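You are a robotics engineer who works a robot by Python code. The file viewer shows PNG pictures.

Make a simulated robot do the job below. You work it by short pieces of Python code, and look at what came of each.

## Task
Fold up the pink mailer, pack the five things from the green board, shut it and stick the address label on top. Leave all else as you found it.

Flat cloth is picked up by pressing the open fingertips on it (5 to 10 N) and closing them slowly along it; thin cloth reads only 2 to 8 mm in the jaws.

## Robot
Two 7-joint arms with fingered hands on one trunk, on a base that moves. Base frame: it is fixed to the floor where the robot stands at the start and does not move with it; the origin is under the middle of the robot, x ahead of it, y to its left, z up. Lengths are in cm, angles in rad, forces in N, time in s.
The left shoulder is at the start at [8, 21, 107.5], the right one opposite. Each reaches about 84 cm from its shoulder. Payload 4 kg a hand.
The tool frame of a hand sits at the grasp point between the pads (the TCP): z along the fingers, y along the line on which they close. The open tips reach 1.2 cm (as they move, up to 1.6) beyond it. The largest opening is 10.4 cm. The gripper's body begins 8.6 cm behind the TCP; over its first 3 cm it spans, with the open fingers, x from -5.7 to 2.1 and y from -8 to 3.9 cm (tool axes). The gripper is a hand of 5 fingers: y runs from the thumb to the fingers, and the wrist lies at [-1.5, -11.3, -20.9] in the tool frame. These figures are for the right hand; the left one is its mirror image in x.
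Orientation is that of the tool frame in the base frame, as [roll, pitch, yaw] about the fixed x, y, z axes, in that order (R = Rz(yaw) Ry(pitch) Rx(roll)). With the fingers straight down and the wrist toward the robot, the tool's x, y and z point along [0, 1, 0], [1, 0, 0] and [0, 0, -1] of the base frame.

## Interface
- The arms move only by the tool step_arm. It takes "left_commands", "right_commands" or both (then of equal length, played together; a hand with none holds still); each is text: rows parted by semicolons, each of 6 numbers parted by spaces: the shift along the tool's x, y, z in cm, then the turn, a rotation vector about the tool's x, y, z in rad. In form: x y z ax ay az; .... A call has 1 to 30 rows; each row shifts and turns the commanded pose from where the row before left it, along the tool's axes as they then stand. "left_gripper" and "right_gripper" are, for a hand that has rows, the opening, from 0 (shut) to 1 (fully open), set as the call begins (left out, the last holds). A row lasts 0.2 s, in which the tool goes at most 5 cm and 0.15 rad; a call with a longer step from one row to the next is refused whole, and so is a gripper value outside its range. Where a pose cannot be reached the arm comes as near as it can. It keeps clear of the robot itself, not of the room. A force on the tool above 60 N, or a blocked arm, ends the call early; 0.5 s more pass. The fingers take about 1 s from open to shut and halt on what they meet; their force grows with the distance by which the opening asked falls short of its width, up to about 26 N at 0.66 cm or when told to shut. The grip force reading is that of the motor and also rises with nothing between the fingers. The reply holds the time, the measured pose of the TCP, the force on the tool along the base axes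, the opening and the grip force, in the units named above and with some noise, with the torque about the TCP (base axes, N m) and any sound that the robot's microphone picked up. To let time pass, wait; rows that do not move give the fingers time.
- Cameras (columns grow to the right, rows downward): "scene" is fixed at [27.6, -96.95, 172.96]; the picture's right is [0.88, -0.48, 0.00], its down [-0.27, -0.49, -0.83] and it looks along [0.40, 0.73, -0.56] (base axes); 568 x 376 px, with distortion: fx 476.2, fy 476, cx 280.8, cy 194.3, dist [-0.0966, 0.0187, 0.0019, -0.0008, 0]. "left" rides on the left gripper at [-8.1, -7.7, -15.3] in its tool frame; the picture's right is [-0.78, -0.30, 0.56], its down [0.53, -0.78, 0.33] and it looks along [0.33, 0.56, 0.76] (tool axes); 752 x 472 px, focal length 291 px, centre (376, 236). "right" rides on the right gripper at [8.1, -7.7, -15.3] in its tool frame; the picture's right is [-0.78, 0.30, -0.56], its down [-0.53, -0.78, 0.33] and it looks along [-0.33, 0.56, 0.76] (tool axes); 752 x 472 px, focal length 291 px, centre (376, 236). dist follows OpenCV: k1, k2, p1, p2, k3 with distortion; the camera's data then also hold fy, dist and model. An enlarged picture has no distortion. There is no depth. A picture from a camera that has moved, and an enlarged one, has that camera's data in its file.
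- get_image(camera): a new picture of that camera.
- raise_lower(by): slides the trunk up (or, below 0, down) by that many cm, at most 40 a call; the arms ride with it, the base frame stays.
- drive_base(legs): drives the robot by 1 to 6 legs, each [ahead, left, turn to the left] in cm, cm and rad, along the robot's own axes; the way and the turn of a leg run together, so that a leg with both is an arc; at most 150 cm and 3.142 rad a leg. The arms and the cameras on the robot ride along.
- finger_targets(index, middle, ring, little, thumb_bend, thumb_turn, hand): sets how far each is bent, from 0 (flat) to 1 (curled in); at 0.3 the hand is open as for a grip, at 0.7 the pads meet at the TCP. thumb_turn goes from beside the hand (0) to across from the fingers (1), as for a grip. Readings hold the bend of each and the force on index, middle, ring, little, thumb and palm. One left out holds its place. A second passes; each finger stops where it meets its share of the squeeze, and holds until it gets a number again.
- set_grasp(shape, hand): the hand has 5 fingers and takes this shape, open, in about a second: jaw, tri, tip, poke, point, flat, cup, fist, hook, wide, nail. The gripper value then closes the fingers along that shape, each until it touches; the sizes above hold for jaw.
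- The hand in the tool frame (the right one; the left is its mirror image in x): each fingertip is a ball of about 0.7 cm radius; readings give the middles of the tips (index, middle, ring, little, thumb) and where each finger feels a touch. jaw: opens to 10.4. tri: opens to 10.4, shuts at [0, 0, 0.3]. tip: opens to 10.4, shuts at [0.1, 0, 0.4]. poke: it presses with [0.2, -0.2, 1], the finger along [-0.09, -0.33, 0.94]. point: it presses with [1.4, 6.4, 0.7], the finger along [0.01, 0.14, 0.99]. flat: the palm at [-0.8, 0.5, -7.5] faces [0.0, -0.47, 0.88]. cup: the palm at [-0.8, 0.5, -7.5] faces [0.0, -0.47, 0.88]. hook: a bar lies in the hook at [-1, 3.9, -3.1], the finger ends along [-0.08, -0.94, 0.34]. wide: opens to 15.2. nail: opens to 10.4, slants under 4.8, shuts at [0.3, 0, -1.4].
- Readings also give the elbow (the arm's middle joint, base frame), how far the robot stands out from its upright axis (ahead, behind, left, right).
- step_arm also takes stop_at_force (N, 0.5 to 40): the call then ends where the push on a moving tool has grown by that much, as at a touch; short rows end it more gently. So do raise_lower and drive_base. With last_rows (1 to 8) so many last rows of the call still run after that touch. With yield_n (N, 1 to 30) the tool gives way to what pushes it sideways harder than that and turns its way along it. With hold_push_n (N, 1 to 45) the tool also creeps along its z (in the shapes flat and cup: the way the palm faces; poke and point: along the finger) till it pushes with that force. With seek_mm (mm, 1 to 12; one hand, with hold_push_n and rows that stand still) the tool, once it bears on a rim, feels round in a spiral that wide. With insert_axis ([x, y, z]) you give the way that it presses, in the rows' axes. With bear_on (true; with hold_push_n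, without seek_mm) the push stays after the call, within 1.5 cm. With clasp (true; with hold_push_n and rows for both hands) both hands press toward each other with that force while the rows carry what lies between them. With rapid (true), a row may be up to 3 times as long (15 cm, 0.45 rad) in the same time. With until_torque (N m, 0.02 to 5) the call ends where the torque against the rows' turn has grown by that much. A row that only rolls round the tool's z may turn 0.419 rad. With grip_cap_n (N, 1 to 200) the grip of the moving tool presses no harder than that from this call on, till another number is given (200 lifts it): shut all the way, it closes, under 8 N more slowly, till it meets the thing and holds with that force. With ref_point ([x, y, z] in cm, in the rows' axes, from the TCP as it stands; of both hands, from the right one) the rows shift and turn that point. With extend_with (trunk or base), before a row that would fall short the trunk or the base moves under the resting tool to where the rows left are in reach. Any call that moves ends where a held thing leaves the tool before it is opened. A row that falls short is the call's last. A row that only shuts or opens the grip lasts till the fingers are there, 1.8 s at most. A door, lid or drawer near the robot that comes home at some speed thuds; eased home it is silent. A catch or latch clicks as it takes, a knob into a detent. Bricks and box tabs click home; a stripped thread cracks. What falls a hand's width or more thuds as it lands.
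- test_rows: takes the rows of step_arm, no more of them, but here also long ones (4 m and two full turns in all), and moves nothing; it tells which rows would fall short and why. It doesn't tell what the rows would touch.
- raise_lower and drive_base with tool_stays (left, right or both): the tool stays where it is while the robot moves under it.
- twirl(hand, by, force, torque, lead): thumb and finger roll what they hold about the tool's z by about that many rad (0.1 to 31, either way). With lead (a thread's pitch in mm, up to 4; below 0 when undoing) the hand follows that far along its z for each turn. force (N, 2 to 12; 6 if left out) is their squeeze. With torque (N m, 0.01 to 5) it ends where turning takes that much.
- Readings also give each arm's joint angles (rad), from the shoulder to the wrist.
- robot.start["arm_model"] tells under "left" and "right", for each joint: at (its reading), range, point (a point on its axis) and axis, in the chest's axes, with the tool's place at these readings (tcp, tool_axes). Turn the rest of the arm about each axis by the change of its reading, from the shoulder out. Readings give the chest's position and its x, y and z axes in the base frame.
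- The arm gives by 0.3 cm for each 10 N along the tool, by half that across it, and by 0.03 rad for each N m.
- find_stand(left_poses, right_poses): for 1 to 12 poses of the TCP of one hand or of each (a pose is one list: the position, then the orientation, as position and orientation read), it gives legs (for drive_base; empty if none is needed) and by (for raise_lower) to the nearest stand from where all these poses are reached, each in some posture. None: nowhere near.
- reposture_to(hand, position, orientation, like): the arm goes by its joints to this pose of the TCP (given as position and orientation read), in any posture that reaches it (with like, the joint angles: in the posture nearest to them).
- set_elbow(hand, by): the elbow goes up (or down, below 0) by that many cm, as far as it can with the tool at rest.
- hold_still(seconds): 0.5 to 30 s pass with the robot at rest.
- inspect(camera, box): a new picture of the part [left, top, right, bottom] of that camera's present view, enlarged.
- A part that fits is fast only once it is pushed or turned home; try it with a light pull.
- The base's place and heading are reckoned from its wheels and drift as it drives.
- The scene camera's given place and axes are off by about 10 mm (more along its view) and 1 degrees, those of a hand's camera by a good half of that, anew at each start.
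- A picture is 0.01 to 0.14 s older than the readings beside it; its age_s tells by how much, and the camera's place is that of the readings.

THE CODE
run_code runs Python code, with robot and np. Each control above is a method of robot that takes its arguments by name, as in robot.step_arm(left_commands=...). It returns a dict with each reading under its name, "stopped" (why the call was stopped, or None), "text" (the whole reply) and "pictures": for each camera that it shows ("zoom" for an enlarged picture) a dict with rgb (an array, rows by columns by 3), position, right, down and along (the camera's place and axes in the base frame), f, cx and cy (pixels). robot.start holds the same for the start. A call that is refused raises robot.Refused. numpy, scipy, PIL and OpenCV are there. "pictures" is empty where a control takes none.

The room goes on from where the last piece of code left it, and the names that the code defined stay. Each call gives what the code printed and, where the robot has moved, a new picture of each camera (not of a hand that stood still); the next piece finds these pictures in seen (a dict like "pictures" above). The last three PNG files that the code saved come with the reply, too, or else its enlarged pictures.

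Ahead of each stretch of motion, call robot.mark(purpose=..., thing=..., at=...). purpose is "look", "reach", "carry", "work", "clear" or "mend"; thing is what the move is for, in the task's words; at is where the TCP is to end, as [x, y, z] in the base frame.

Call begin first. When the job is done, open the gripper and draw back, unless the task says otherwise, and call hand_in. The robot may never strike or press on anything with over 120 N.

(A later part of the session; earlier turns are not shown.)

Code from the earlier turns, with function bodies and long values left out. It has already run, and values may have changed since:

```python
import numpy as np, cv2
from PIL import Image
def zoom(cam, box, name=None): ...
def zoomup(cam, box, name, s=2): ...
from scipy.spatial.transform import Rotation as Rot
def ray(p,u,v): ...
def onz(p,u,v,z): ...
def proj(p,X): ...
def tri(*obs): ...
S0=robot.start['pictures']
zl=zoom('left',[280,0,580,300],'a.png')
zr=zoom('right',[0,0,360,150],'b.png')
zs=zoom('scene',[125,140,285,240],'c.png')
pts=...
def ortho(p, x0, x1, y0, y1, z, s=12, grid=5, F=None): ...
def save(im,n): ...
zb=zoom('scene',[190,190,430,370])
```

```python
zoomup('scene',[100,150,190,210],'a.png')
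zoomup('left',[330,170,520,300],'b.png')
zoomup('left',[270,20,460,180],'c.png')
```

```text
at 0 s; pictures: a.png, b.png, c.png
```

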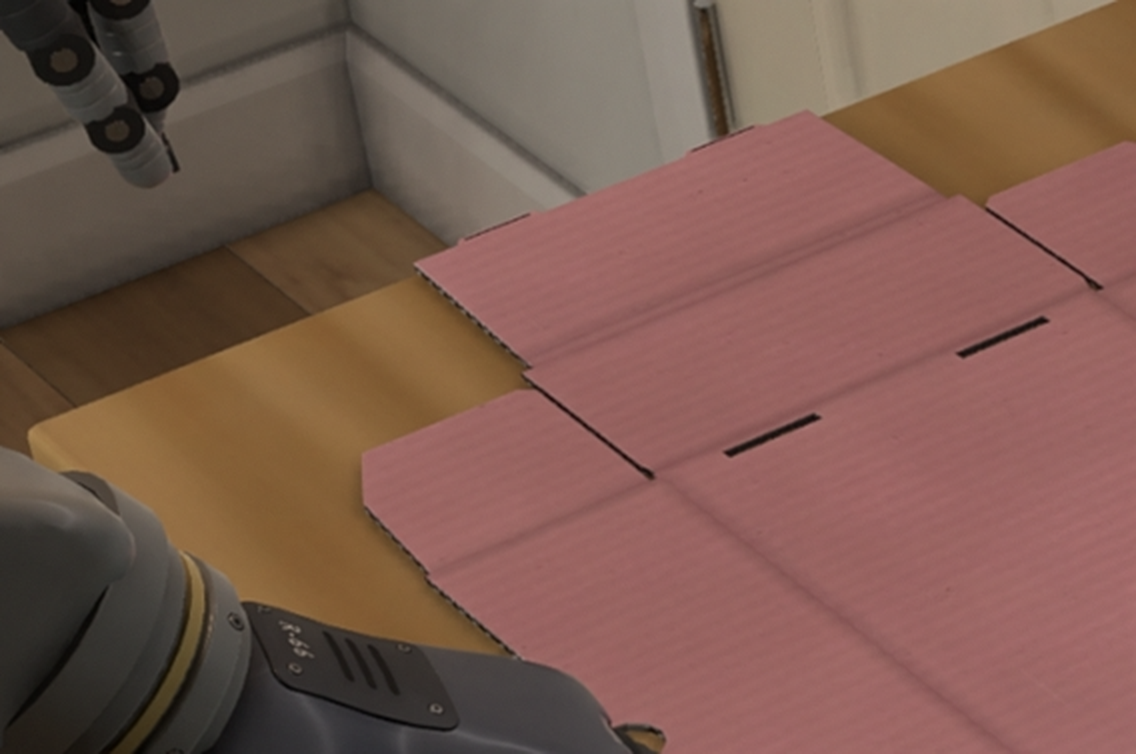

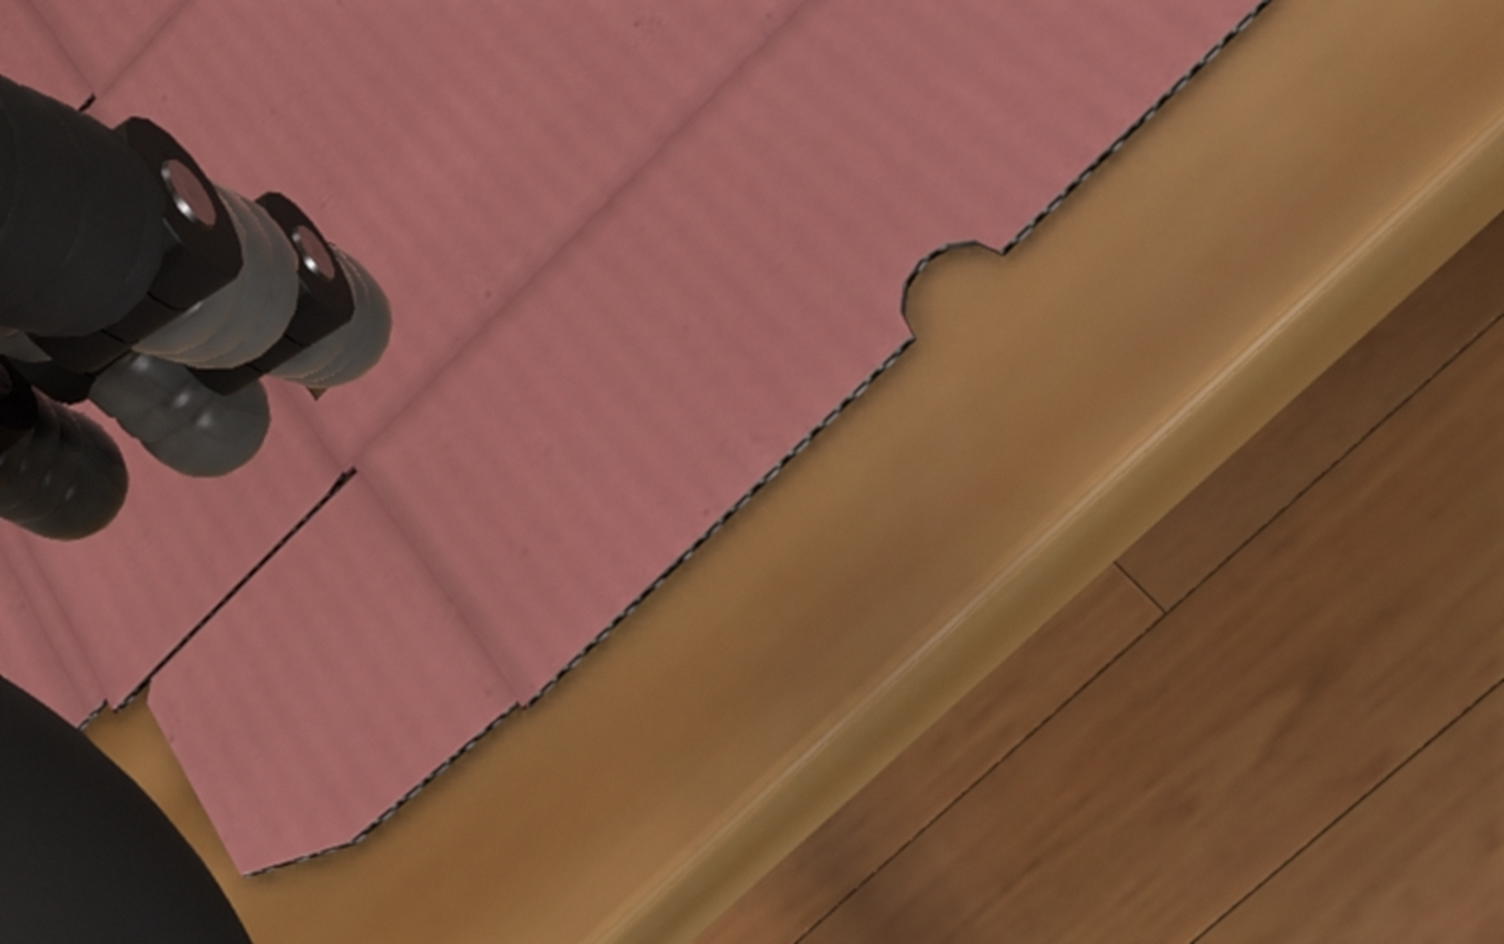

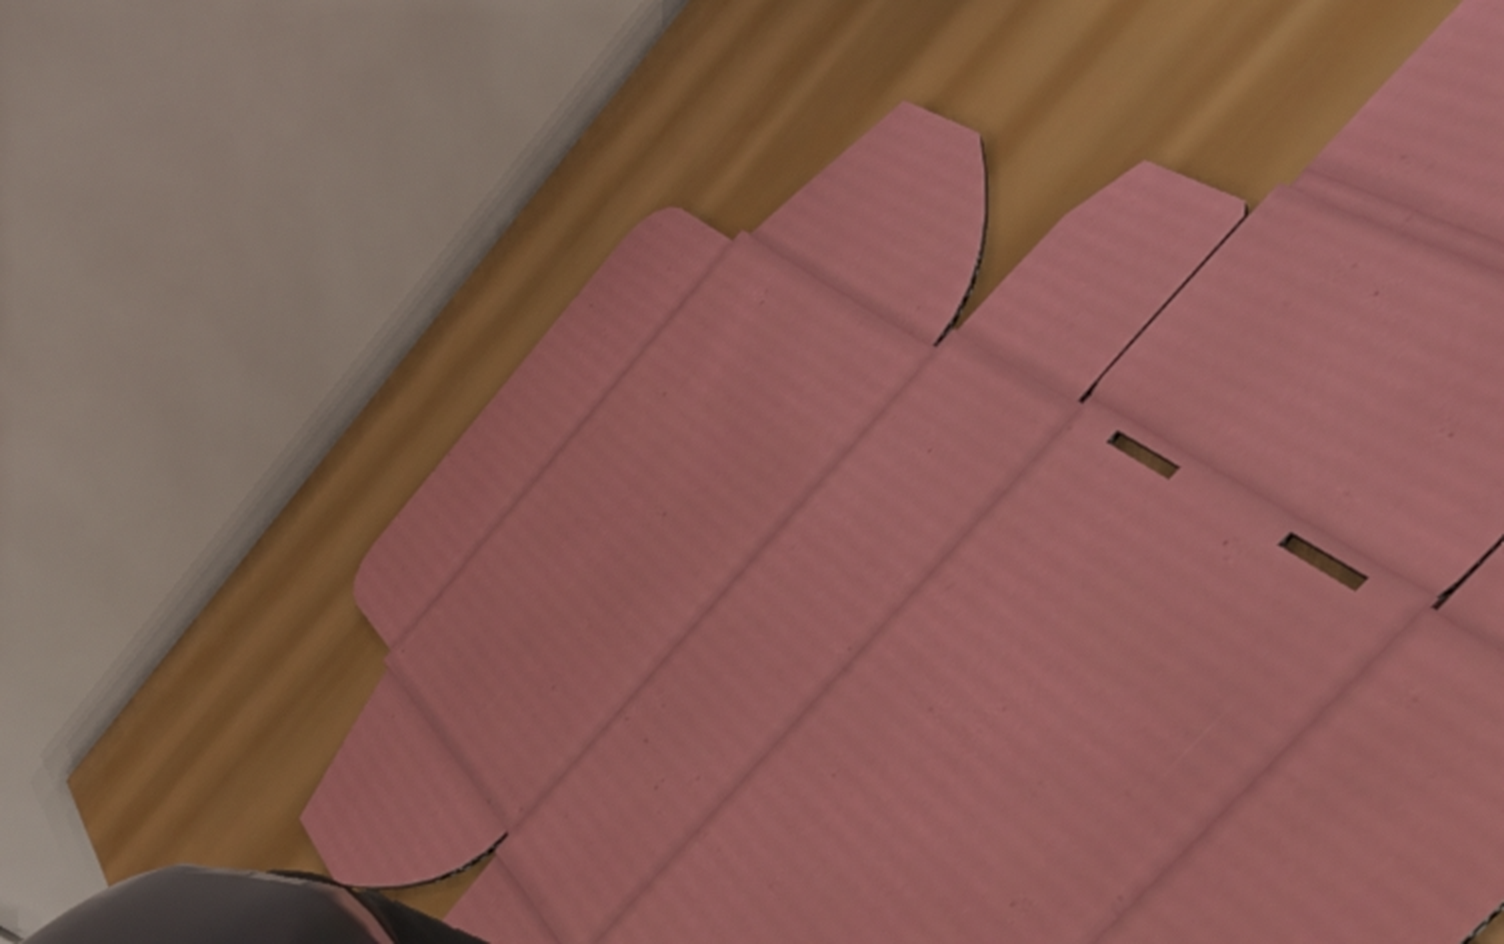

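```python
zoomup('scene',[50,115,140,175],'a.png')
zoomup('scene',[90,190,180,255],'b.png')
zoomup('right',[290,170,520,420],'c.png',s=2)
```

```text
at 0 s; pictures: a.png, b.png, c.png
```

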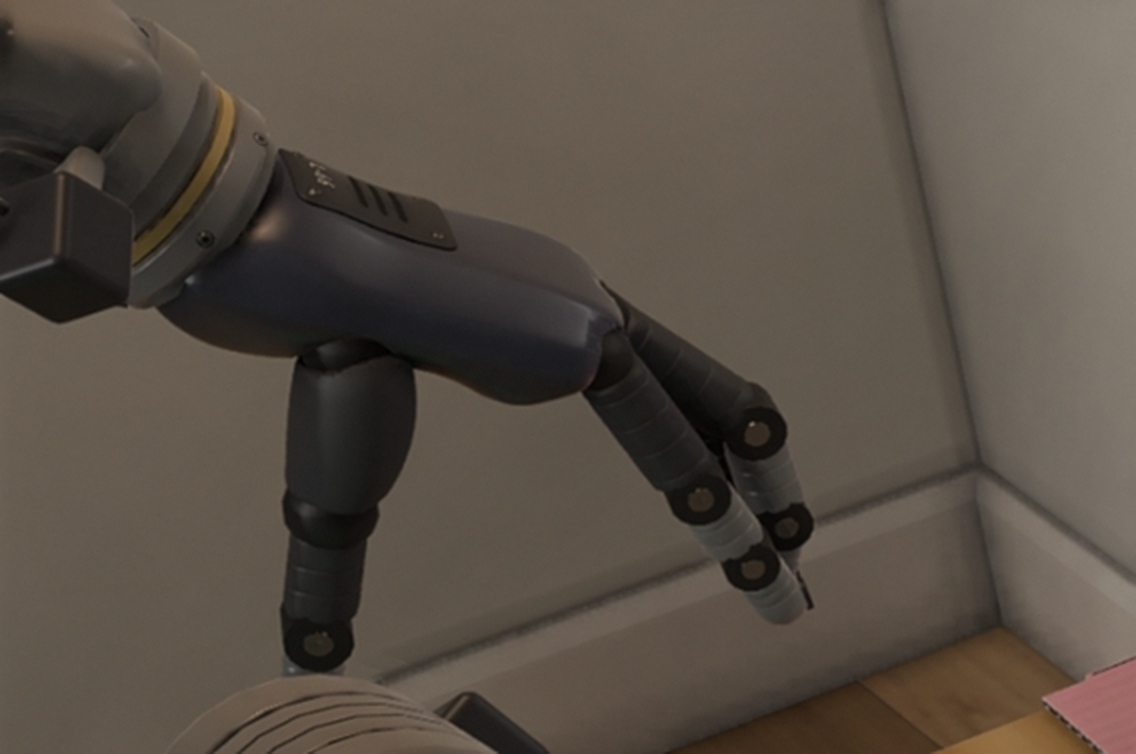

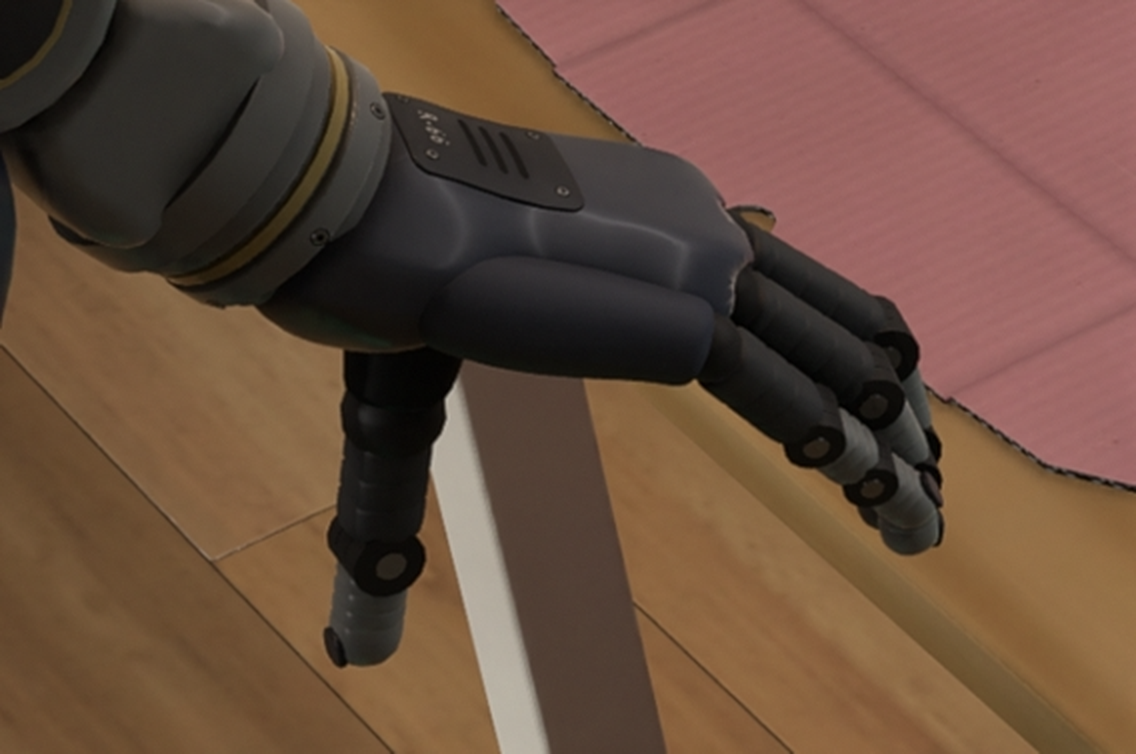

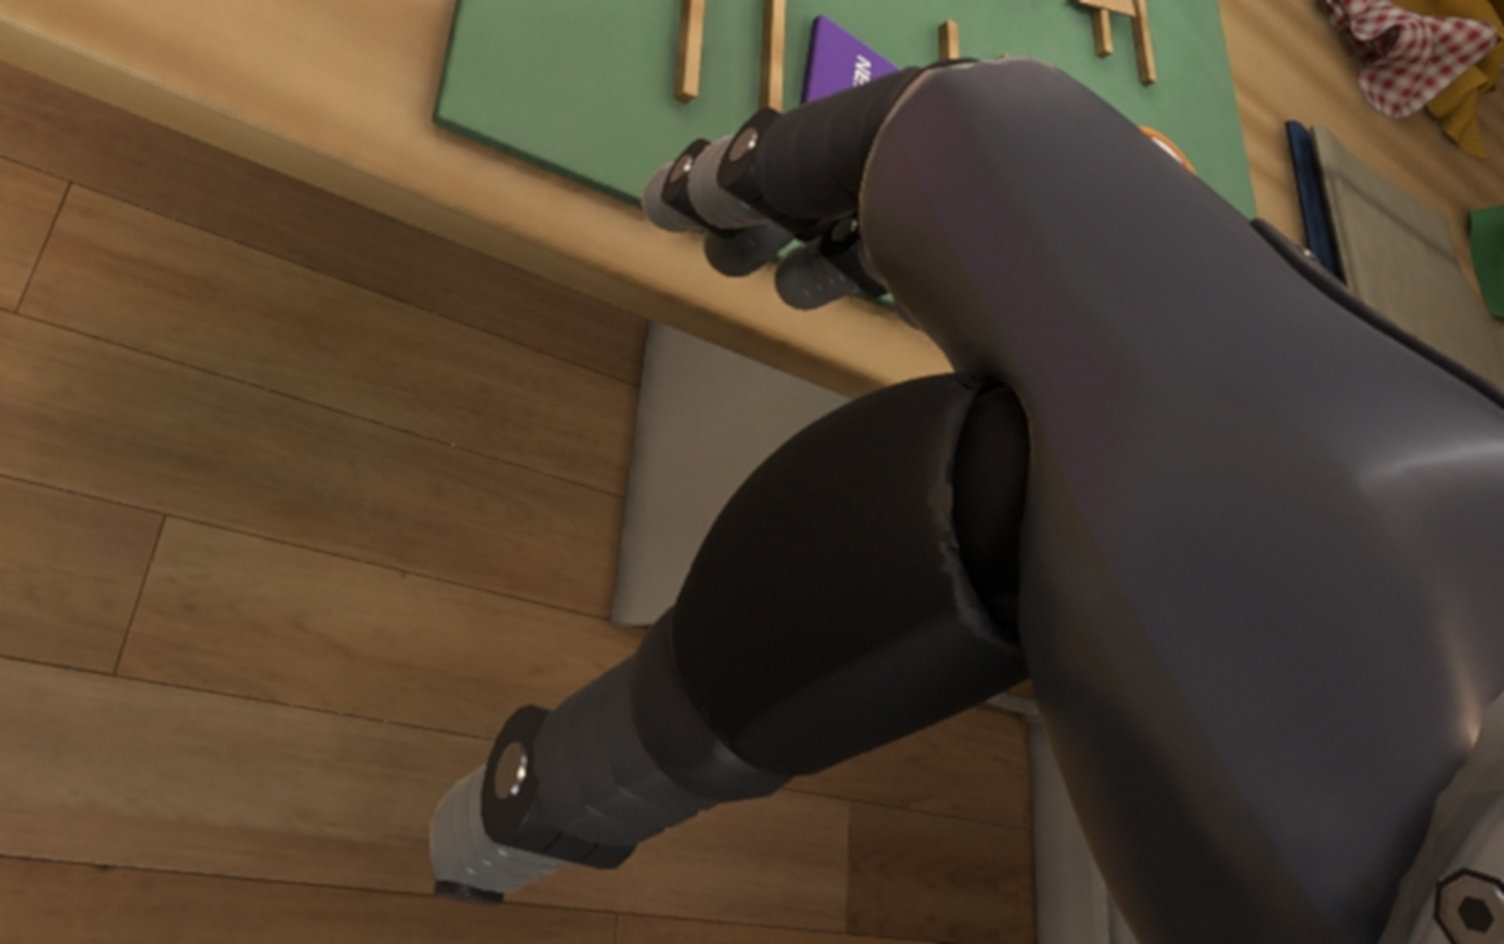

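```python
def RPY(o): return Rot.from_euler('xyz',o).as_matrix()
def pose(r,h): return np.array(r[h+'_position'],float),RPY(r[h+'_orientation'])
st=robot.start
pL,RL=pose(st,'left'); pR,RR=pose(st,'right')
zh=zoom('scene',[50,115,140,175])
def onplane(p,u,v,p0,n):
    o,d=ray(p,u,v); return o+d*((p0-o)@n)/(d@n)
def tl(u,v,x): return RL.T@(onplane(zh,u/2,v/2,pL+RL[:,0]*x,RL[:,0])-pL)
for k,(u,v,x) in dict(MCP=(612,355,-0.7),PIP=(700,497,-0.7),DIP=(752,567,-0.7),tip=(778,598,-0.7),thC=(352,375,0),thM=(330,515,0),thI=(319,645,0),
    back1=(450,212,0),back2=(570,250,0),palm1=(520,403,-1),palm2=(420,372,-1),heel=(230,345,0),wristtop=(270,150,1),wristbot=(150,300,1),cam=(60,250,-8)).items():
    print(k,tl(u,v,x))
zh2=zoom('scene',[90,190,180,255])
def tr(u,v,x): return RR.T@(onplane(zh2,u/2,v/2,pR+RR[:,0]*x,RR[:,0])-pR)
for k,(u,v,x) in dict(thI=(392,567,-0.6),thtip=(368,635,0),thnail=(337,665,0),thnail0=(330,630,0),thM=(395,420,-0.3),lPIP=(818,447,-4.8),lDIP=(873,487,-4.8),ltip=(908,527,-4.3),lMCP=(725,350,-4.3)).items():
    print(k,tr(u,v,x))
# right cam nail
zc=zoom('right',[290,170,520,420])
def trc(u,v,x): return RR.T@(onplane(zc,u/2,v/2,pR+RR[:,0]*x,RR[:,0])-pR)
for k,(u,v,x) in dict(thtip=(485,838,0),nail=(440,888,0),nail0=(500,898,0),thI=(510,770,0.8),idx=(672,198,0.6),iDIP=(682,168,1.3),iPIP=(742,145,1.4)).items():
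    print(k,trc(u,v,x))
print(proj(zc,[pR+RR@np.array(t) for t in st['right_fingertips']])*2)
print(proj(zh2,[pR+RR@np.array(t) for t in st['right_fingertips']])*2)
print(proj(zh,[pL+RL@np.array(t) for t in st['left_fingertips']])*2)
```

```text
MCP [-0.7   2.04 -7.79]
PIP [-0.7   3.33 -3.35]
DIP [-0.7   4.2  -1.04]
tip [-0.7   4.66  0.02]
thC [ 0.  -4.  -8.4]
thM [ 0.   -5.35 -4.77]
thI [ 0.   -6.42 -1.27]
back1 [  0.    -0.82 -12.16]
back2 [ -0.     1.71 -10.52]
palm1 [-1.   -0.39 -7.17]
palm2 [-1.   -2.5  -8.57]
heel [ 0.   -6.53 -9.87]
wristtop [  1.    -4.43 -14.25]
wristbot [  1.    -7.98 -11.01]
cam [ -8.    -9.69 -16.68]
thI [-0.6  -5.48 -1.89]
thtip [ 0.   -6.27  0.21]
thnail [ 0.   -7.07  0.76]
thnail0 [ 0.   -7.03 -0.25]
thM [-0.3  -4.66 -5.53]
lPIP [-4.8   3.45 -4.78]
lDIP [-4.8   4.48 -3.26]
ltip [-4.3   5.19 -1.49]
lMCP [-4.3   1.96 -7.69]
thtip [-0.   -6.11  0.8 ]
nail [-0.   -6.85  1.65]
nail0 [-0.   -6.78 -0.21]
thI [ 0.8  -5.41 -0.83]
idx [0.6  5.87 1.14]
iDIP [ 1.3   5.4  -0.35]
iPIP [ 1.4   4.69 -2.56]
[[695.94 186.76]
 [754.27 231.46]
 [827.78 269.07]
 [948.08 283.81]
 [505.53 827.98]]
[[879.36 465.13]
 [907.73 509.72]
 [922.97 532.72]
 [928.64 506.7 ]
 [382.57 630.42]]
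[[823.84 594.61]
 [813.46 569.96]
 [799.36 527.94]
 [762.32 447.53]
 [352.22 689.3 ]]
at 0 s; pictures: 024_zoom.png, 025_zoom.png, 026_zoom.png
```

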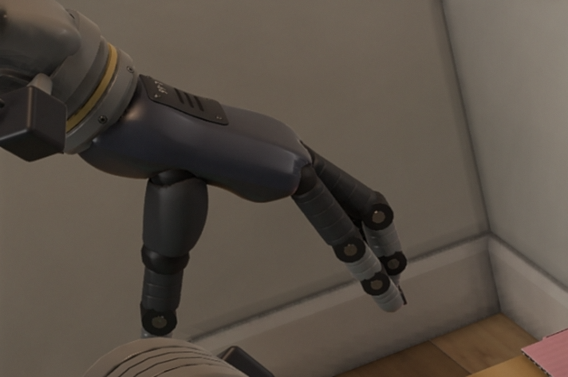

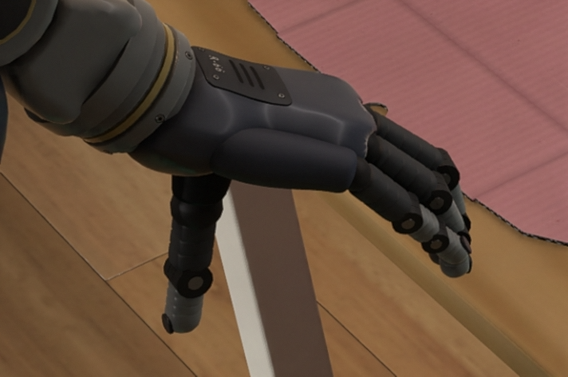

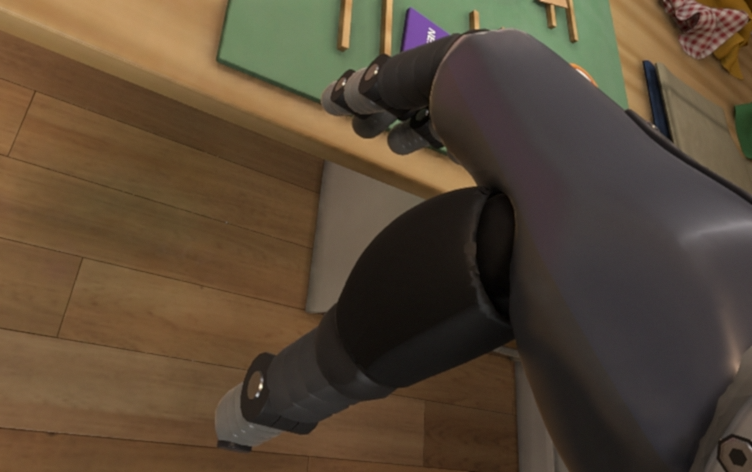

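```python
from scipy.optimize import least_squares
def Z(cam,box):
    p=dict(zoom(cam,box)); p['cam']=cam; return p
A=Z('scene',[225,145,285,200]);B=Z('scene',[165,190,255,240]);C=Z('scene',[100,150,190,210]);Rz_=Z('right',[130,0,350,140]);D=Z('left',[330,170,520,300]);E=Z('left',[270,20,460,180]);zl=dict(zl);zl['cam']='left'
obs=[]
def add(p,d,s=2):
    for k,(u,v) in d.items(): obs.append((p,k,(u+.5)/s-.5,(v+.5)/s-.5))
add(A,dict(Dtip_R=(842,532),Dn_R=(697,603),Dtip_L=(70,74),Lc_R=(762,394),Lc_L=(286,122),Kch_R=(456,682),Droot_R=(350,594)))
add(B,dict(s1_R=(378,316),s2_R=(619,199),iwn_R=(649,647),iwf_R=(1079,418),Ftip_R=(233,594),Fch_R=(140,570),Ktip_R=(1053,183),Kch_R=(1032,126),Sn_R=(444,515),Sf_R=(911,279),Fcut_R=(270,383),Kcut_R=(740,156),Ftop_R=(30,497)))
add(C,dict(s1_L=(772,435),s2_L=(1003,337),iwn_L=(414,264),iwf_L=(808,111),Ftip_L=(362,454),Fch_L=(364,503),Sn_L=(523,374),Sf_L=(957,196),Fcut_L=(653,476),Kcut_L=(1100,287),Ftop_L=(427,577)))
add(Rz_,dict(s1_R=(475,306),s2_R=(637,73),iwn_R=(1270,897),iwf_R=(1395,486),Ftip_R=(727,897),Fch_R=(548,873),Ktip_R=(1115,91),Sn_R=(878,708),Sf_R=(1088,253),Fcut_R=(414,447),Ftop_R=(210,742)))
add(D,dict(Ftip_L=(243,872),Fch_L=(352,841),Ftop_L=(526,706),Fcut_L=(354,468),Sn_L=(114,711),Kcut_L=(93,97),notch_L=(912,338),notch_R=(1003,252)))
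add(E,dict(Dtip_R=(905,101),Dn_R=(979,132),Lc_R=(741,231),Lc_L=(386,658),Dtip_L=(300,818),Ktip_R=(1146,160),Kch_R=(1068,213),Kcut_R=(1082,401),Fcut_R=(1436,606),s2_R=(1143,454),s1_R=(1323,561),Droot_R=(936,344),Droot_L=(506,834),Sf_R=(1281,185)))
add(zl,dict(iwn_R=(593,45),iwf_R=(477,18),Ftip_R=(571,152)),1)
alias={'s2':'s1','iwf':'iwn','Ktip':'Ftip','Kch':'Fch','Sf':'Sn','Kcut':'Fcut'}
names=sorted({alias.get(k[:-2],k[:-2]) for _,k,_,_ in obs})
def corr(p,c):
    # c: rotvec(3) and shift(3) in camera axes
    M=np.stack([p['right'],p['down'],p['along']],1); q=dict(p)
    U,_,Vt=np.linalg.svd(M); M=U@Vt
    M2=M@Rot.from_rotvec(c[:3]).as_matrix()
    q['position']=np.array(p['position'])+M@c[3:]; q['right'],q['down'],q['along']=M2.T
    return q
def feat(k,F):
    n=k[:-2]; u,v=F[alias.get(n,n)]
    if n in alias: u=-u
    return np.array([u,v if k[-1]=='L' else -v])
def b2w(uv,x0,y0,th,z): 
    c,s=np.cos(th),np.sin(th); return np.array([x0+c*uv[0]-s*uv[1],y0+s*uv[0]+c*uv[1],z])
F0={}
th0=0.23
for p,k,u,v in obs:
    w=onz(p,u,v,79.3)-[66,43,0]; uu=np.cos(th0)*w[0]+np.sin(th0)*w[1]; vv=-np.sin(th0)*w[0]+np.cos(th0)*w[1]
    n=k[:-2]; F0[alias.get(n,n)]=(-uu if n in alias else uu,abs(vv))
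cams=['scene','left','right']
def unpack(x):
    return x[:4],{c:x[4+6*i:10+6*i] for i,c in enumerate(cams)},{n:x[22+2*i:24+2*i] for i,n in enumerate(names)}
def res(x,zfix=None):
    g,cc,F=unpack(x); r=[]
    for p,k,u,v in obs:
        r+=list((proj(corr(p,cc[p['cam']]),b2w(feat(k,F),*g))[0]-[u,v])/1.2)
    r+=list(cc['scene']/np.array([.012]*3+[.7,.7,1.5]))
    for c in ('left','right'): r+=list(cc[c]/np.array([.007]*3+[.4,.4,.6]))
    if zfix: r.append((g[3]-zfix)/0.03)
    return np.array(r)
x0=np.r_[66,43,th0,79.3,np.zeros(18),np.concatenate([F0[n] for n in names])]
sol=least_squares(res,x0); g,cc,F=unpack(sol.x)
print(g,np.degrees(g[2]),np.sqrt(np.mean(sol.fun**2)))
cov=np.linalg.inv(sol.jac.T@sol.jac); print(np.sqrt(np.diag(cov))[:4])
for c in cams: print(c,np.degrees(cc[c][:3]),cc[c][3:])
for n in names: print(n,F[n])
FR0=(g[:2],g[2])
save(ortho(corr(zs,cc['scene']),-22,42,-32,32,g[3],s=16,F=FR0),'a.png')
```

```text
[67.28 43.5   0.23 78.05] 13.002446413263266 0.5431766842061371
[0.47 0.37 0.   0.47]
scene [-0.34  0.47  0.84] [-0.36  0.1  -0.1 ]
left [ 0.07 -0.41 -0.23] [-0.02  0.27  0.47]
right [-0.06  0.3  -0.48] [ 0.41 -0.1   0.01]
Dn [21.92 17.46]
Droot [15.49 10.81]
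Dtip [27.11 17.44]
Fch [-14.74  16.18]
Fcut [-7.8  11.59]
Ftip [-13.48  18.66]
Ftop [-15.24  11.54]
Lc [30.16 10.67]
Sn [-7.72 19.55]
iwn [-7.04 27.59]
notch [-15.31   1.14]
s1 [-4.03 11.14]
at 0 s; pictures: a.png
```

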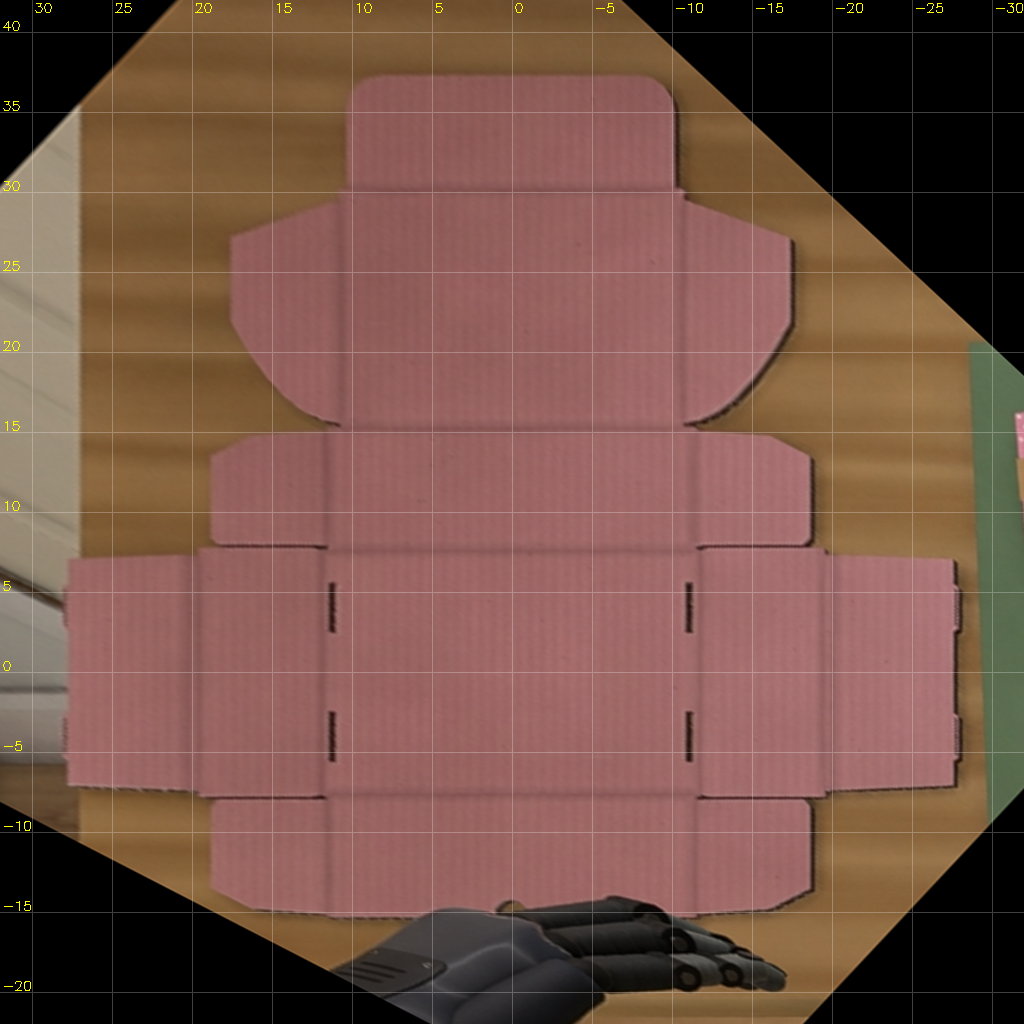

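```python
AM=st['arm_model']
def fk(h,q):
    m=AM[h]; R=np.eye(3); t=np.zeros(3); P=[];Ax=[]
    for i in range(7):
        a=np.array(m['axis'][i]);a/=np.linalg.norm(a);p=np.array(m['point'][i])
        P.append(R@p+t);Ax.append(R@a)
        th=q[i]-m['at'][i]; K=np.array([[0,-a[2],a[1]],[a[2],0,-a[0]],[-a[1],a[0],0]])
        Ri=np.eye(3)+np.sin(th)*K+(1-np.cos(th))*K@K
        t=R@(p-Ri@p)+t; R=R@Ri
    return R@np.array(m['tcp'])+t, R@np.array(m['tool_axes']).T, np.array(P), np.array(Ax)
def ik(h,p,R,q0,it=80):
    rg=np.array(AM[h]['range']); q=np.array(q0,float); mid=rg.mean(1); hw=(rg[:,1]-rg[:,0])/2
    for k in range(it):
        pp,RR_,P,Ax=fk(h,q)
        e=np.r_[(p-pp)/20,Rot.from_matrix(R@RR_.T).as_rotvec()]
        J=np.vstack([np.cross(Ax,pp-P).T/20,Ax.T])
        Jp=J.T@np.linalg.inv(J@J.T+1e-3*np.eye(6))
        s=(q-mid)/hw
        dq=Jp@e+(np.eye(7)-Jp@J)@(-0.25*s**5)*(k<it-10)
        n=np.abs(dq).max(); 
        if n>0.3: dq*=0.3/n
        q=np.clip(q+dq,rg[:,0],rg[:,1])
    pp,RR_,P,Ax=fk(h,q)
    return q,np.linalg.norm(p-pp)+20*np.linalg.norm(Rot.from_matrix(R@RR_.T).as_rotvec()),np.min(np.minimum(q-rg[:,0],rg[:,1]-q)),P
R0=np.array([[0,1,0],[1,0,0],[0,0,-1.]])
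def rx(d): return Rot.from_euler('x',d,degrees=True).as_matrix()
def ry(d): return Rot.from_euler('y',d,degrees=True).as_matrix()
def rz(d): return Rot.from_euler('z',d,degrees=True).as_matrix()
def ori(psi=0,a=0,b=0):
    # yaw to the left, tilt of z toward +y, roll about the heading (b>0: z toward the left)
    return rz(psi)@rx(b)@ry(-a)@R0
print(ori(0,30),ori(0,0,30))
for h in AM:
    P=np.array(AM[h]['point']); print(np.linalg.norm(P[3]-P[1]),np.linalg.norm(P[5]-P[3]))
def mir(v): return np.array([-v[0],v[1],v[2]])
TH=np.array([0,-2.5,-0.3])
keys={'hold':('right',[-1,-3,1],ori(60,0),[0,0,0]),
'lid0':('left',[20,16.5,1],ori(-60,40),TH),
'lid1':('left',[3,13,11],ry(-100)@ori(-60,40),TH),
'front0':('left',[-16,8,1],ori(-20,35),TH),
'front1':('left',[-5,8,6],ori(-20,20),TH),
'side0':('left',[0,28,1],ori(-80,35),TH),
'side1':('left',[0,11,14],ori(-80,35),TH),
'side2':('left',[0,11.5,3],ori(-90,0),[0,0,0]),
'earK':('left',[9,16,4],ori(-45,0),[0,0,0]),
'tuck':('left',[14,0,30],ori(-30,30),[0,0,0]),
}
for Dd in (44,48,52):
  for zs_ in (112,120,128):
    out=[]
    for k,(h,p,R,off) in keys.items():
        pt=np.array(p)+[Dd,0,78-zs_]-R@np.array(off)
        q,e,mg,P=ik(h,pt,R,AM[h]['at'])
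        out.append(f"{k}:{'X%.0f'%e if e>0.3 else '%.2f'%mg}")
    print(Dd,zs_,' '.join(out))
```

```text
[[ 0.    0.87  0.5 ]
 [ 1.    0.    0.  ]
 [ 0.    0.5  -0.87]] [[ 0.    1.    0.  ]
 [ 0.87  0.    0.5 ]
 [ 0.5   0.   -0.87]]
30.064898137196472 30.07032756722148
30.060700257978027 30.06322171690852
44 112 hold:0.36 lid0:0.70 lid1:X6 front0:0.17 front1:0.30 side0:0.36 side1:0.64 side2:0.69 earK:0.79 tuck:0.83
44 120 hold:0.60 lid0:0.32 lid1:X12 front0:0.20 front1:0.48 side0:0.36 side1:0.62 side2:0.70 earK:0.83 tuck:0.79
44 128 hold:0.84 lid0:X11 lid1:X20 front0:0.30 front1:0.68 side0:0.34 side1:0.60 side2:0.73 earK:0.97 tuck:0.82
48 112 hold:0.38 lid0:0.36 lid1:X6 front0:0.33 front1:0.42 side0:0.36 side1:0.65 side2:0.67 earK:0.81 tuck:0.88
48 120 hold:0.60 lid0:X21 lid1:X13 front0:0.39 front1:0.59 side0:0.35 side1:0.65 side2:0.70 earK:0.89 tuck:0.95
48 128 hold:0.82 lid0:X22 lid1:X23 front0:0.41 front1:0.82 side0:0.11 side1:0.65 side2:0.76 earK:1.04 tuck:0.98
52 112 hold:0.41 lid0:X7 lid1:X7 front0:0.39 front1:0.55 side0:0.34 side1:0.63 side2:0.64 earK:0.83 tuck:0.88
52 120 hold:0.61 lid0:X27 lid1:X15 front0:0.53 front1:0.70 side0:0.32 side1:0.64 side2:0.69 earK:0.93 tuck:1.06
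52 128 hold:0.83 lid0:X44 lid1:X22 front0:0.53 front1:0.92 side0:X16 side1:0.64 side2:0.76 earK:0.83 tuck:1.16
at 0 s; pictures: none, as the robot has not moved
```

```python
Sc=corr(S0['scene'],cc['scene']); Lc=corr(S0['left'],cc['left']); Rc=corr(S0['right'],cc['right'])
def w2b(X,g=g):
    c,s=np.cos(g[2]),np.sin(g[2]); d=np.array(X)-[g[0],g[1],0]; return np.array([c*d[0]+s*d[1],-s*d[0]+c*d[1],d[2]])
save(ortho(Sc,-30,55,-130,35,78.0,s=7,grid=10,F=FR0),'a.png')
save(ortho(Rc,-30,55,-100,35,78.0,s=7,grid=10,F=FR0),'b.png')
for z in (10,20,30): print(z,[onz(Rc,u,v,z) for u,v in ((150,412),(230,436),(0,462))],onz(Lc,720,345,z),onz(Lc,712,445,z))
print('leg',w2b(onz(Lc,490,350,0)),w2b(onz(Sc,152,324,0)))
print('card',w2b(onz(Sc,287,197,78)),w2b(onz(Sc,385,252,78)),w2b(onz(Sc,418,226,78)))
```

```text
10 [array([24.4 ,  9.66, 10.  ]), array([ 24.79, -10.97,  10.  ]), array([10.05, 27.98, 10.  ])] [25.53 11.41 10.  ] [ 9.63 25.7  10.  ]
20 [array([25.45, 10.17, 20.  ]), array([25.8 , -8.38, 20.  ]), array([12.54, 26.65, 20.  ])] [26.03 13.87 20.  ] [11.68 26.77 20.  ]
30 [array([26.49, 10.68, 30.  ]), array([26.81, -5.79, 30.  ]), array([15.03, 25.32, 30.  ])] [26.53 16.33 30.  ] [13.72 27.83 30.  ]
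leg [-17.89  22.49   0.  ] [-15.47  22.9    0.  ]
card [ 24.41 -26.77  78.  ] [ 25.82 -68.57  78.  ] [ 44.04 -68.17  78.  ]
at 0 s; pictures: a.png, b.png
```

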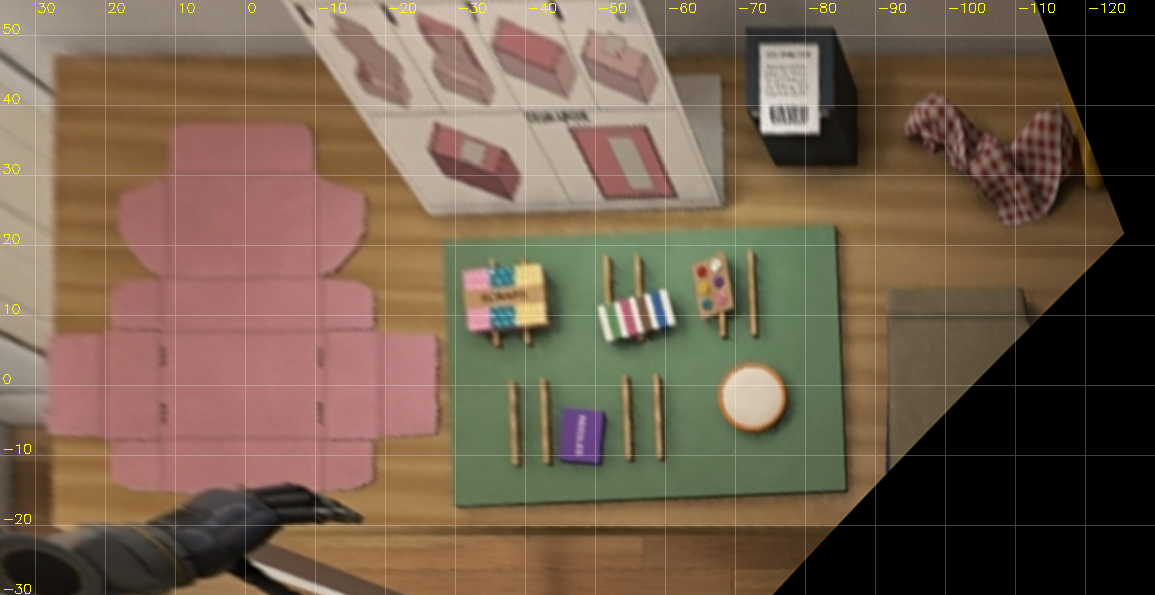

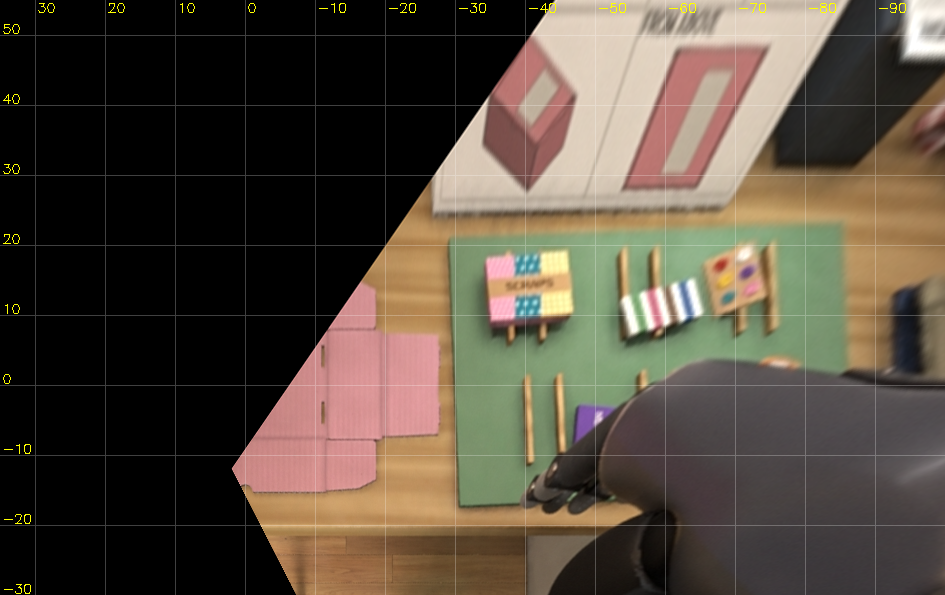

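```python
print('shelf',onz(Sc,35,246,0),onz(Sc,0,250,0),'corner',onz(Sc,129,165,0))
from scipy.spatial.transform import Slerp
last=dict(st); cmd={h:pose(st,h) for h in ('left','right')}
LOG=[]
def upd(r,reset=()):
    global last
    last={**last,**r}; LOG.append({k:v for k,v in r.items() if k!='pictures'})
    for h in reset: cmd[h]=pose(last,h)
    return r
BF=dict(o=np.array([g[0],g[1],g[3]-0.3]),th=g[2])   # box frame, origin on the table
def BR(): return rz(np.degrees(BF['th']))
def W(p): return BF['o']+BR()@np.array(p,float)
def Bx(X): return (np.array(X,float)-BF['o'])@BR()
def P(p,R,off=(0,0,0)):
    Rw=BR()@R; return (W(p)-Rw@np.array(off,float),Rw)
def interp(a,b,t):
    rv=Rot.from_matrix(a[1].T@b[1]).as_rotvec()
    return (a[0]+(b[0]-a[0])*t,a[1]@Rot.from_rotvec(rv*t).as_matrix())
def dense(ws,smooth=0):
    out=[ws[0]]
    for a,b in zip(ws[:-1],ws[1:]):
        n=max(2,int(max(np.linalg.norm(b[0]-a[0])/0.25,np.linalg.norm(Rot.from_matrix(a[1].T@b[1]).as_rotvec())/0.01)))
        out+=[interp(a,b,(i+1)/n) for i in range(n)]
    if smooth:
        Pp=np.array([p for p,_ in out]); k=int(smooth/0.25); N=len(Pp)
        Q=np.array([Pp[i-min(k,i,N-1-i):i+min(k,i,N-1-i)+1].mean(0) for i in range(N)])
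        out=[(Q[i],out[i][1]) for i in range(N)]
    return out
def traj(h,ws,v=3.0,w=0.12,n=None,smooth=0,ease=True,start=None):
    d=dense([start or cmd[h]]+list(ws),smooth)
    c=[0]
    for a,b in zip(d[:-1],d[1:]):
        c.append(c[-1]+max(np.linalg.norm(b[0]-a[0])/v,np.linalg.norm(Rot.from_matrix(a[1].T@b[1]).as_rotvec())/w,1e-6))
    c=np.array(c); N=n or max(1,int(np.ceil(c[-1]+(1.2 if ease and c[-1]>2 else 0))))
    wts=np.ones(N)
    if ease and N>3: wts[0]=0.55; wts[-1]=0.45; wts[-2]=0.85
    s=np.cumsum(wts)/wts.sum()*c[-1]; out=[]
    for x in s:
        i=min(max(np.searchsorted(c,x)-1,0),len(d)-2); out.append(interp(d[i],d[i+1],min(1,(x-c[i])/(c[i+1]-c[i]))))
    return out
def rows(h,ps,start=None):
    a=start or cmd[h]; o=[]
    for b in ps:
        o.append(' '.join('%.4f'%x for x in np.r_[a[1].T@(b[0]-a[0]),Rot.from_matrix(a[1].T@b[1]).as_rotvec()])); a=b
    return '; '.join(o)
def play(left=None,right=None,**kw):
    ps={h:list(p) for h,p in (('left',left),('right',right)) if p is not None}
    N=max(len(p) for p in ps.values())
    for h in ps: ps[h]+=[ps[h][-1]]*(N-len(ps[h]))
    nch=int(np.ceil(N/30)); ch=int(np.ceil(N/nch))
    for i in range(0,N,ch):
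        r=robot.step_arm(**{h+'_commands':rows(h,p[i:i+ch]) for h,p in ps.items()},**kw); upd(r)
        for h,p in ps.items():
            m=pose(last,h); tgt=p[i:i+ch][-1]
            cmd[h]=tgt
            if r['stopped'] or 'hold_push_n' in kw or 'yield_n' in kw or np.linalg.norm(m[0]-tgt[0])>1.0: cmd[h]=m
        if r['stopped']: print('STOP:',r['stopped']); break
    extra=[l for l in r['text'].split('\n') if not l.startswith(('left_','right_','time','trunk','robot x','stands','chest'))]
    if extra: print('|'.join(extra))
    return r
def test(left=None,right=None):
    kw={h+'_commands':rows(h,p[::max(1,int(np.ceil(len(p)/29)))]+[p[-1]]) for h,p in (('left',left),('right',right)) if p is not None}
    for k,v in kw.items(): print(k,robot.test_rows(**{k:v})['text'][:600])
def tips(h,r=None):
    r=r or last; p,R=pose(r,h); return Bx(p+np.array(r[h+'_fingertips'])@R.T)
def show(*hs):
    for h in hs or ('left','right'):
        p,R=pose(last,h); t=tips(h)
        print(h,'tcp',Bx(p),'err',BR().T@(p-cmd[h][0]),'%.3f'%np.linalg.norm(Rot.from_matrix(R.T@cmd[h][1]).as_rotvec()),'F',np.array(last[h+'_ft_force'])@BR(),'w',last[h+'_width'],'ff',last[h+'_finger forces'],'\n   idx',t[0],'mid',t[1],'th',t[4],'q',np.array(last[h+'_joint angles']))
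def mark(purpose,thing,at): robot.mark(purpose=purpose,thing=thing,at=[round(float(x),1) for x in at])
# drive
Dd=47
tgt=W([-Dd,0,0])[:2]; x,y,hd=st['robot x, y, heading']; dth=BF['th']-hd
d=rz(-np.degrees(hd))[:2,:2]@(tgt-[x,y])
V=np.array([[np.sin(dth),-(1-np.cos(dth))],[1-np.cos(dth),np.sin(dth)]])/dth
leg=np.linalg.solve(V,d); print(tgt,leg,dth)
```

```text
shelf [  4.44 151.36   0.  ] [-14.4 157.9   0. ] corner [ 76.4  214.58   0.  ]
[21.49 32.93] [25.13 30.4 ] 0.23093550072557129
at 0 s; pictures: none, as the robot has not moved
```

```python
mark('reach','pink mailer',W([-5,7,23]))
r=upd(robot.raise_lower(by=7),('left','right'))
r=upd(robot.drive_base(legs=[[float(leg[0]),float(leg[1]),float(dth)]]),('left','right'))
print(r['text']); show()
```

```text
time: 3.8
left_position: [48.8, 85.88, 104.88]
left_orientation: [-3.139, 0.003, 1.798]
left_ft_force: [0.7, -0.1, 0.1]
left_wrist_torque: [-0.02, 0.02, -0.01]
left_width: 10.35
left_gripper_force: 0.0
left_shape: jaw
left_bend: [0.3, 0.3, 0.3, 0.3, 0.3, 0.97]
left_finger forces: [0.0, 0.0, 0.0, 0.0, 0.1, 0.0]
left_fingertips: [[-0.68, 5.8, 0.23], [1.12, 5.89, 0.4], [2.82, 5.97, -0.03], [4.27, 5.66, -1.87], [-0.01, -5.95, 0.16]]
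left_joint angles: [1.318, 1.089, -0.464, 1.847, 1.108, -2.019, -0.051]
left_elbow: [24.23, 81.55, 99.08]
right_position: [61.14, 50.08, 100.78]
right_orientation: [-3.138, 0.004, 1.8]
right_ft_force: [0.9, -0.1, 0.5]
right_wrist_torque: [0.01, 0.0, 0.01]
right_width: 10.37
right_gripper_force: 0.0
right_shape: jaw
right_bend: [0.3, 0.3, 0.3, 0.3, 0.3, 0.97]
right_finger forces: [0.0, 0.0, 0.0, 0.1, 0.0, 0.0]
right_fingertips: [[0.59, 5.76, 0.28], [-1.11, 5.89, 0.49], [-2.76, 5.81, -0.01], [-4.31, 5.72, -1.89], [0.04, -5.95, 0.22]]
right_joint angles: [-1.068, 0.929, 0.271, 1.756, -0.777, -2.018, 0.272]
right_elbow: [39.96, 37.15, 94.97]
trunk travel left (down, up): [-52.0, 32.0]
robot x, y, heading: [21.46, 33.61, 0.226]
stands out: [49.9, 27.0, 53.5, 29.5]
chest position: [21.82, 34.28, 114.52]
chest axes: [[0.9741, 0.226, -0.0038], [-0.226, 0.9741, -0.0047], [0.0026, 0.0054, 1.0]]
left tcp [-8.48 45.45 27.13] err [0. 0. 0.] 0.000 F [ 0.66 -0.25  0.1 ] w 10.35 ff [0.0, 0.0, 0.0, 0.0, 0.1, 0.0] 
   idx [-2.68 44.77 26.89] mid [-2.59 46.57 26.71] th [-14.43  45.44  26.98] q [ 1.32  1.09 -0.46  1.85  1.11 -2.02 -0.05]
right tcp [-4.51  7.79 23.03] err [0. 0. 0.] 0.000 F [ 0.85 -0.3   0.5 ] w 10.37 ff [0.0, 0.0, 0.0, 0.1, 0.0, 0.0] 
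   idx [ 1.25  8.39 22.73] mid [ 1.38  6.69 22.52] th [-10.46   7.82  22.83] q [-1.07  0.93  0.27  1.76 -0.78 -2.02  0.27]
at 4 s; pictures: scene, right, left
```

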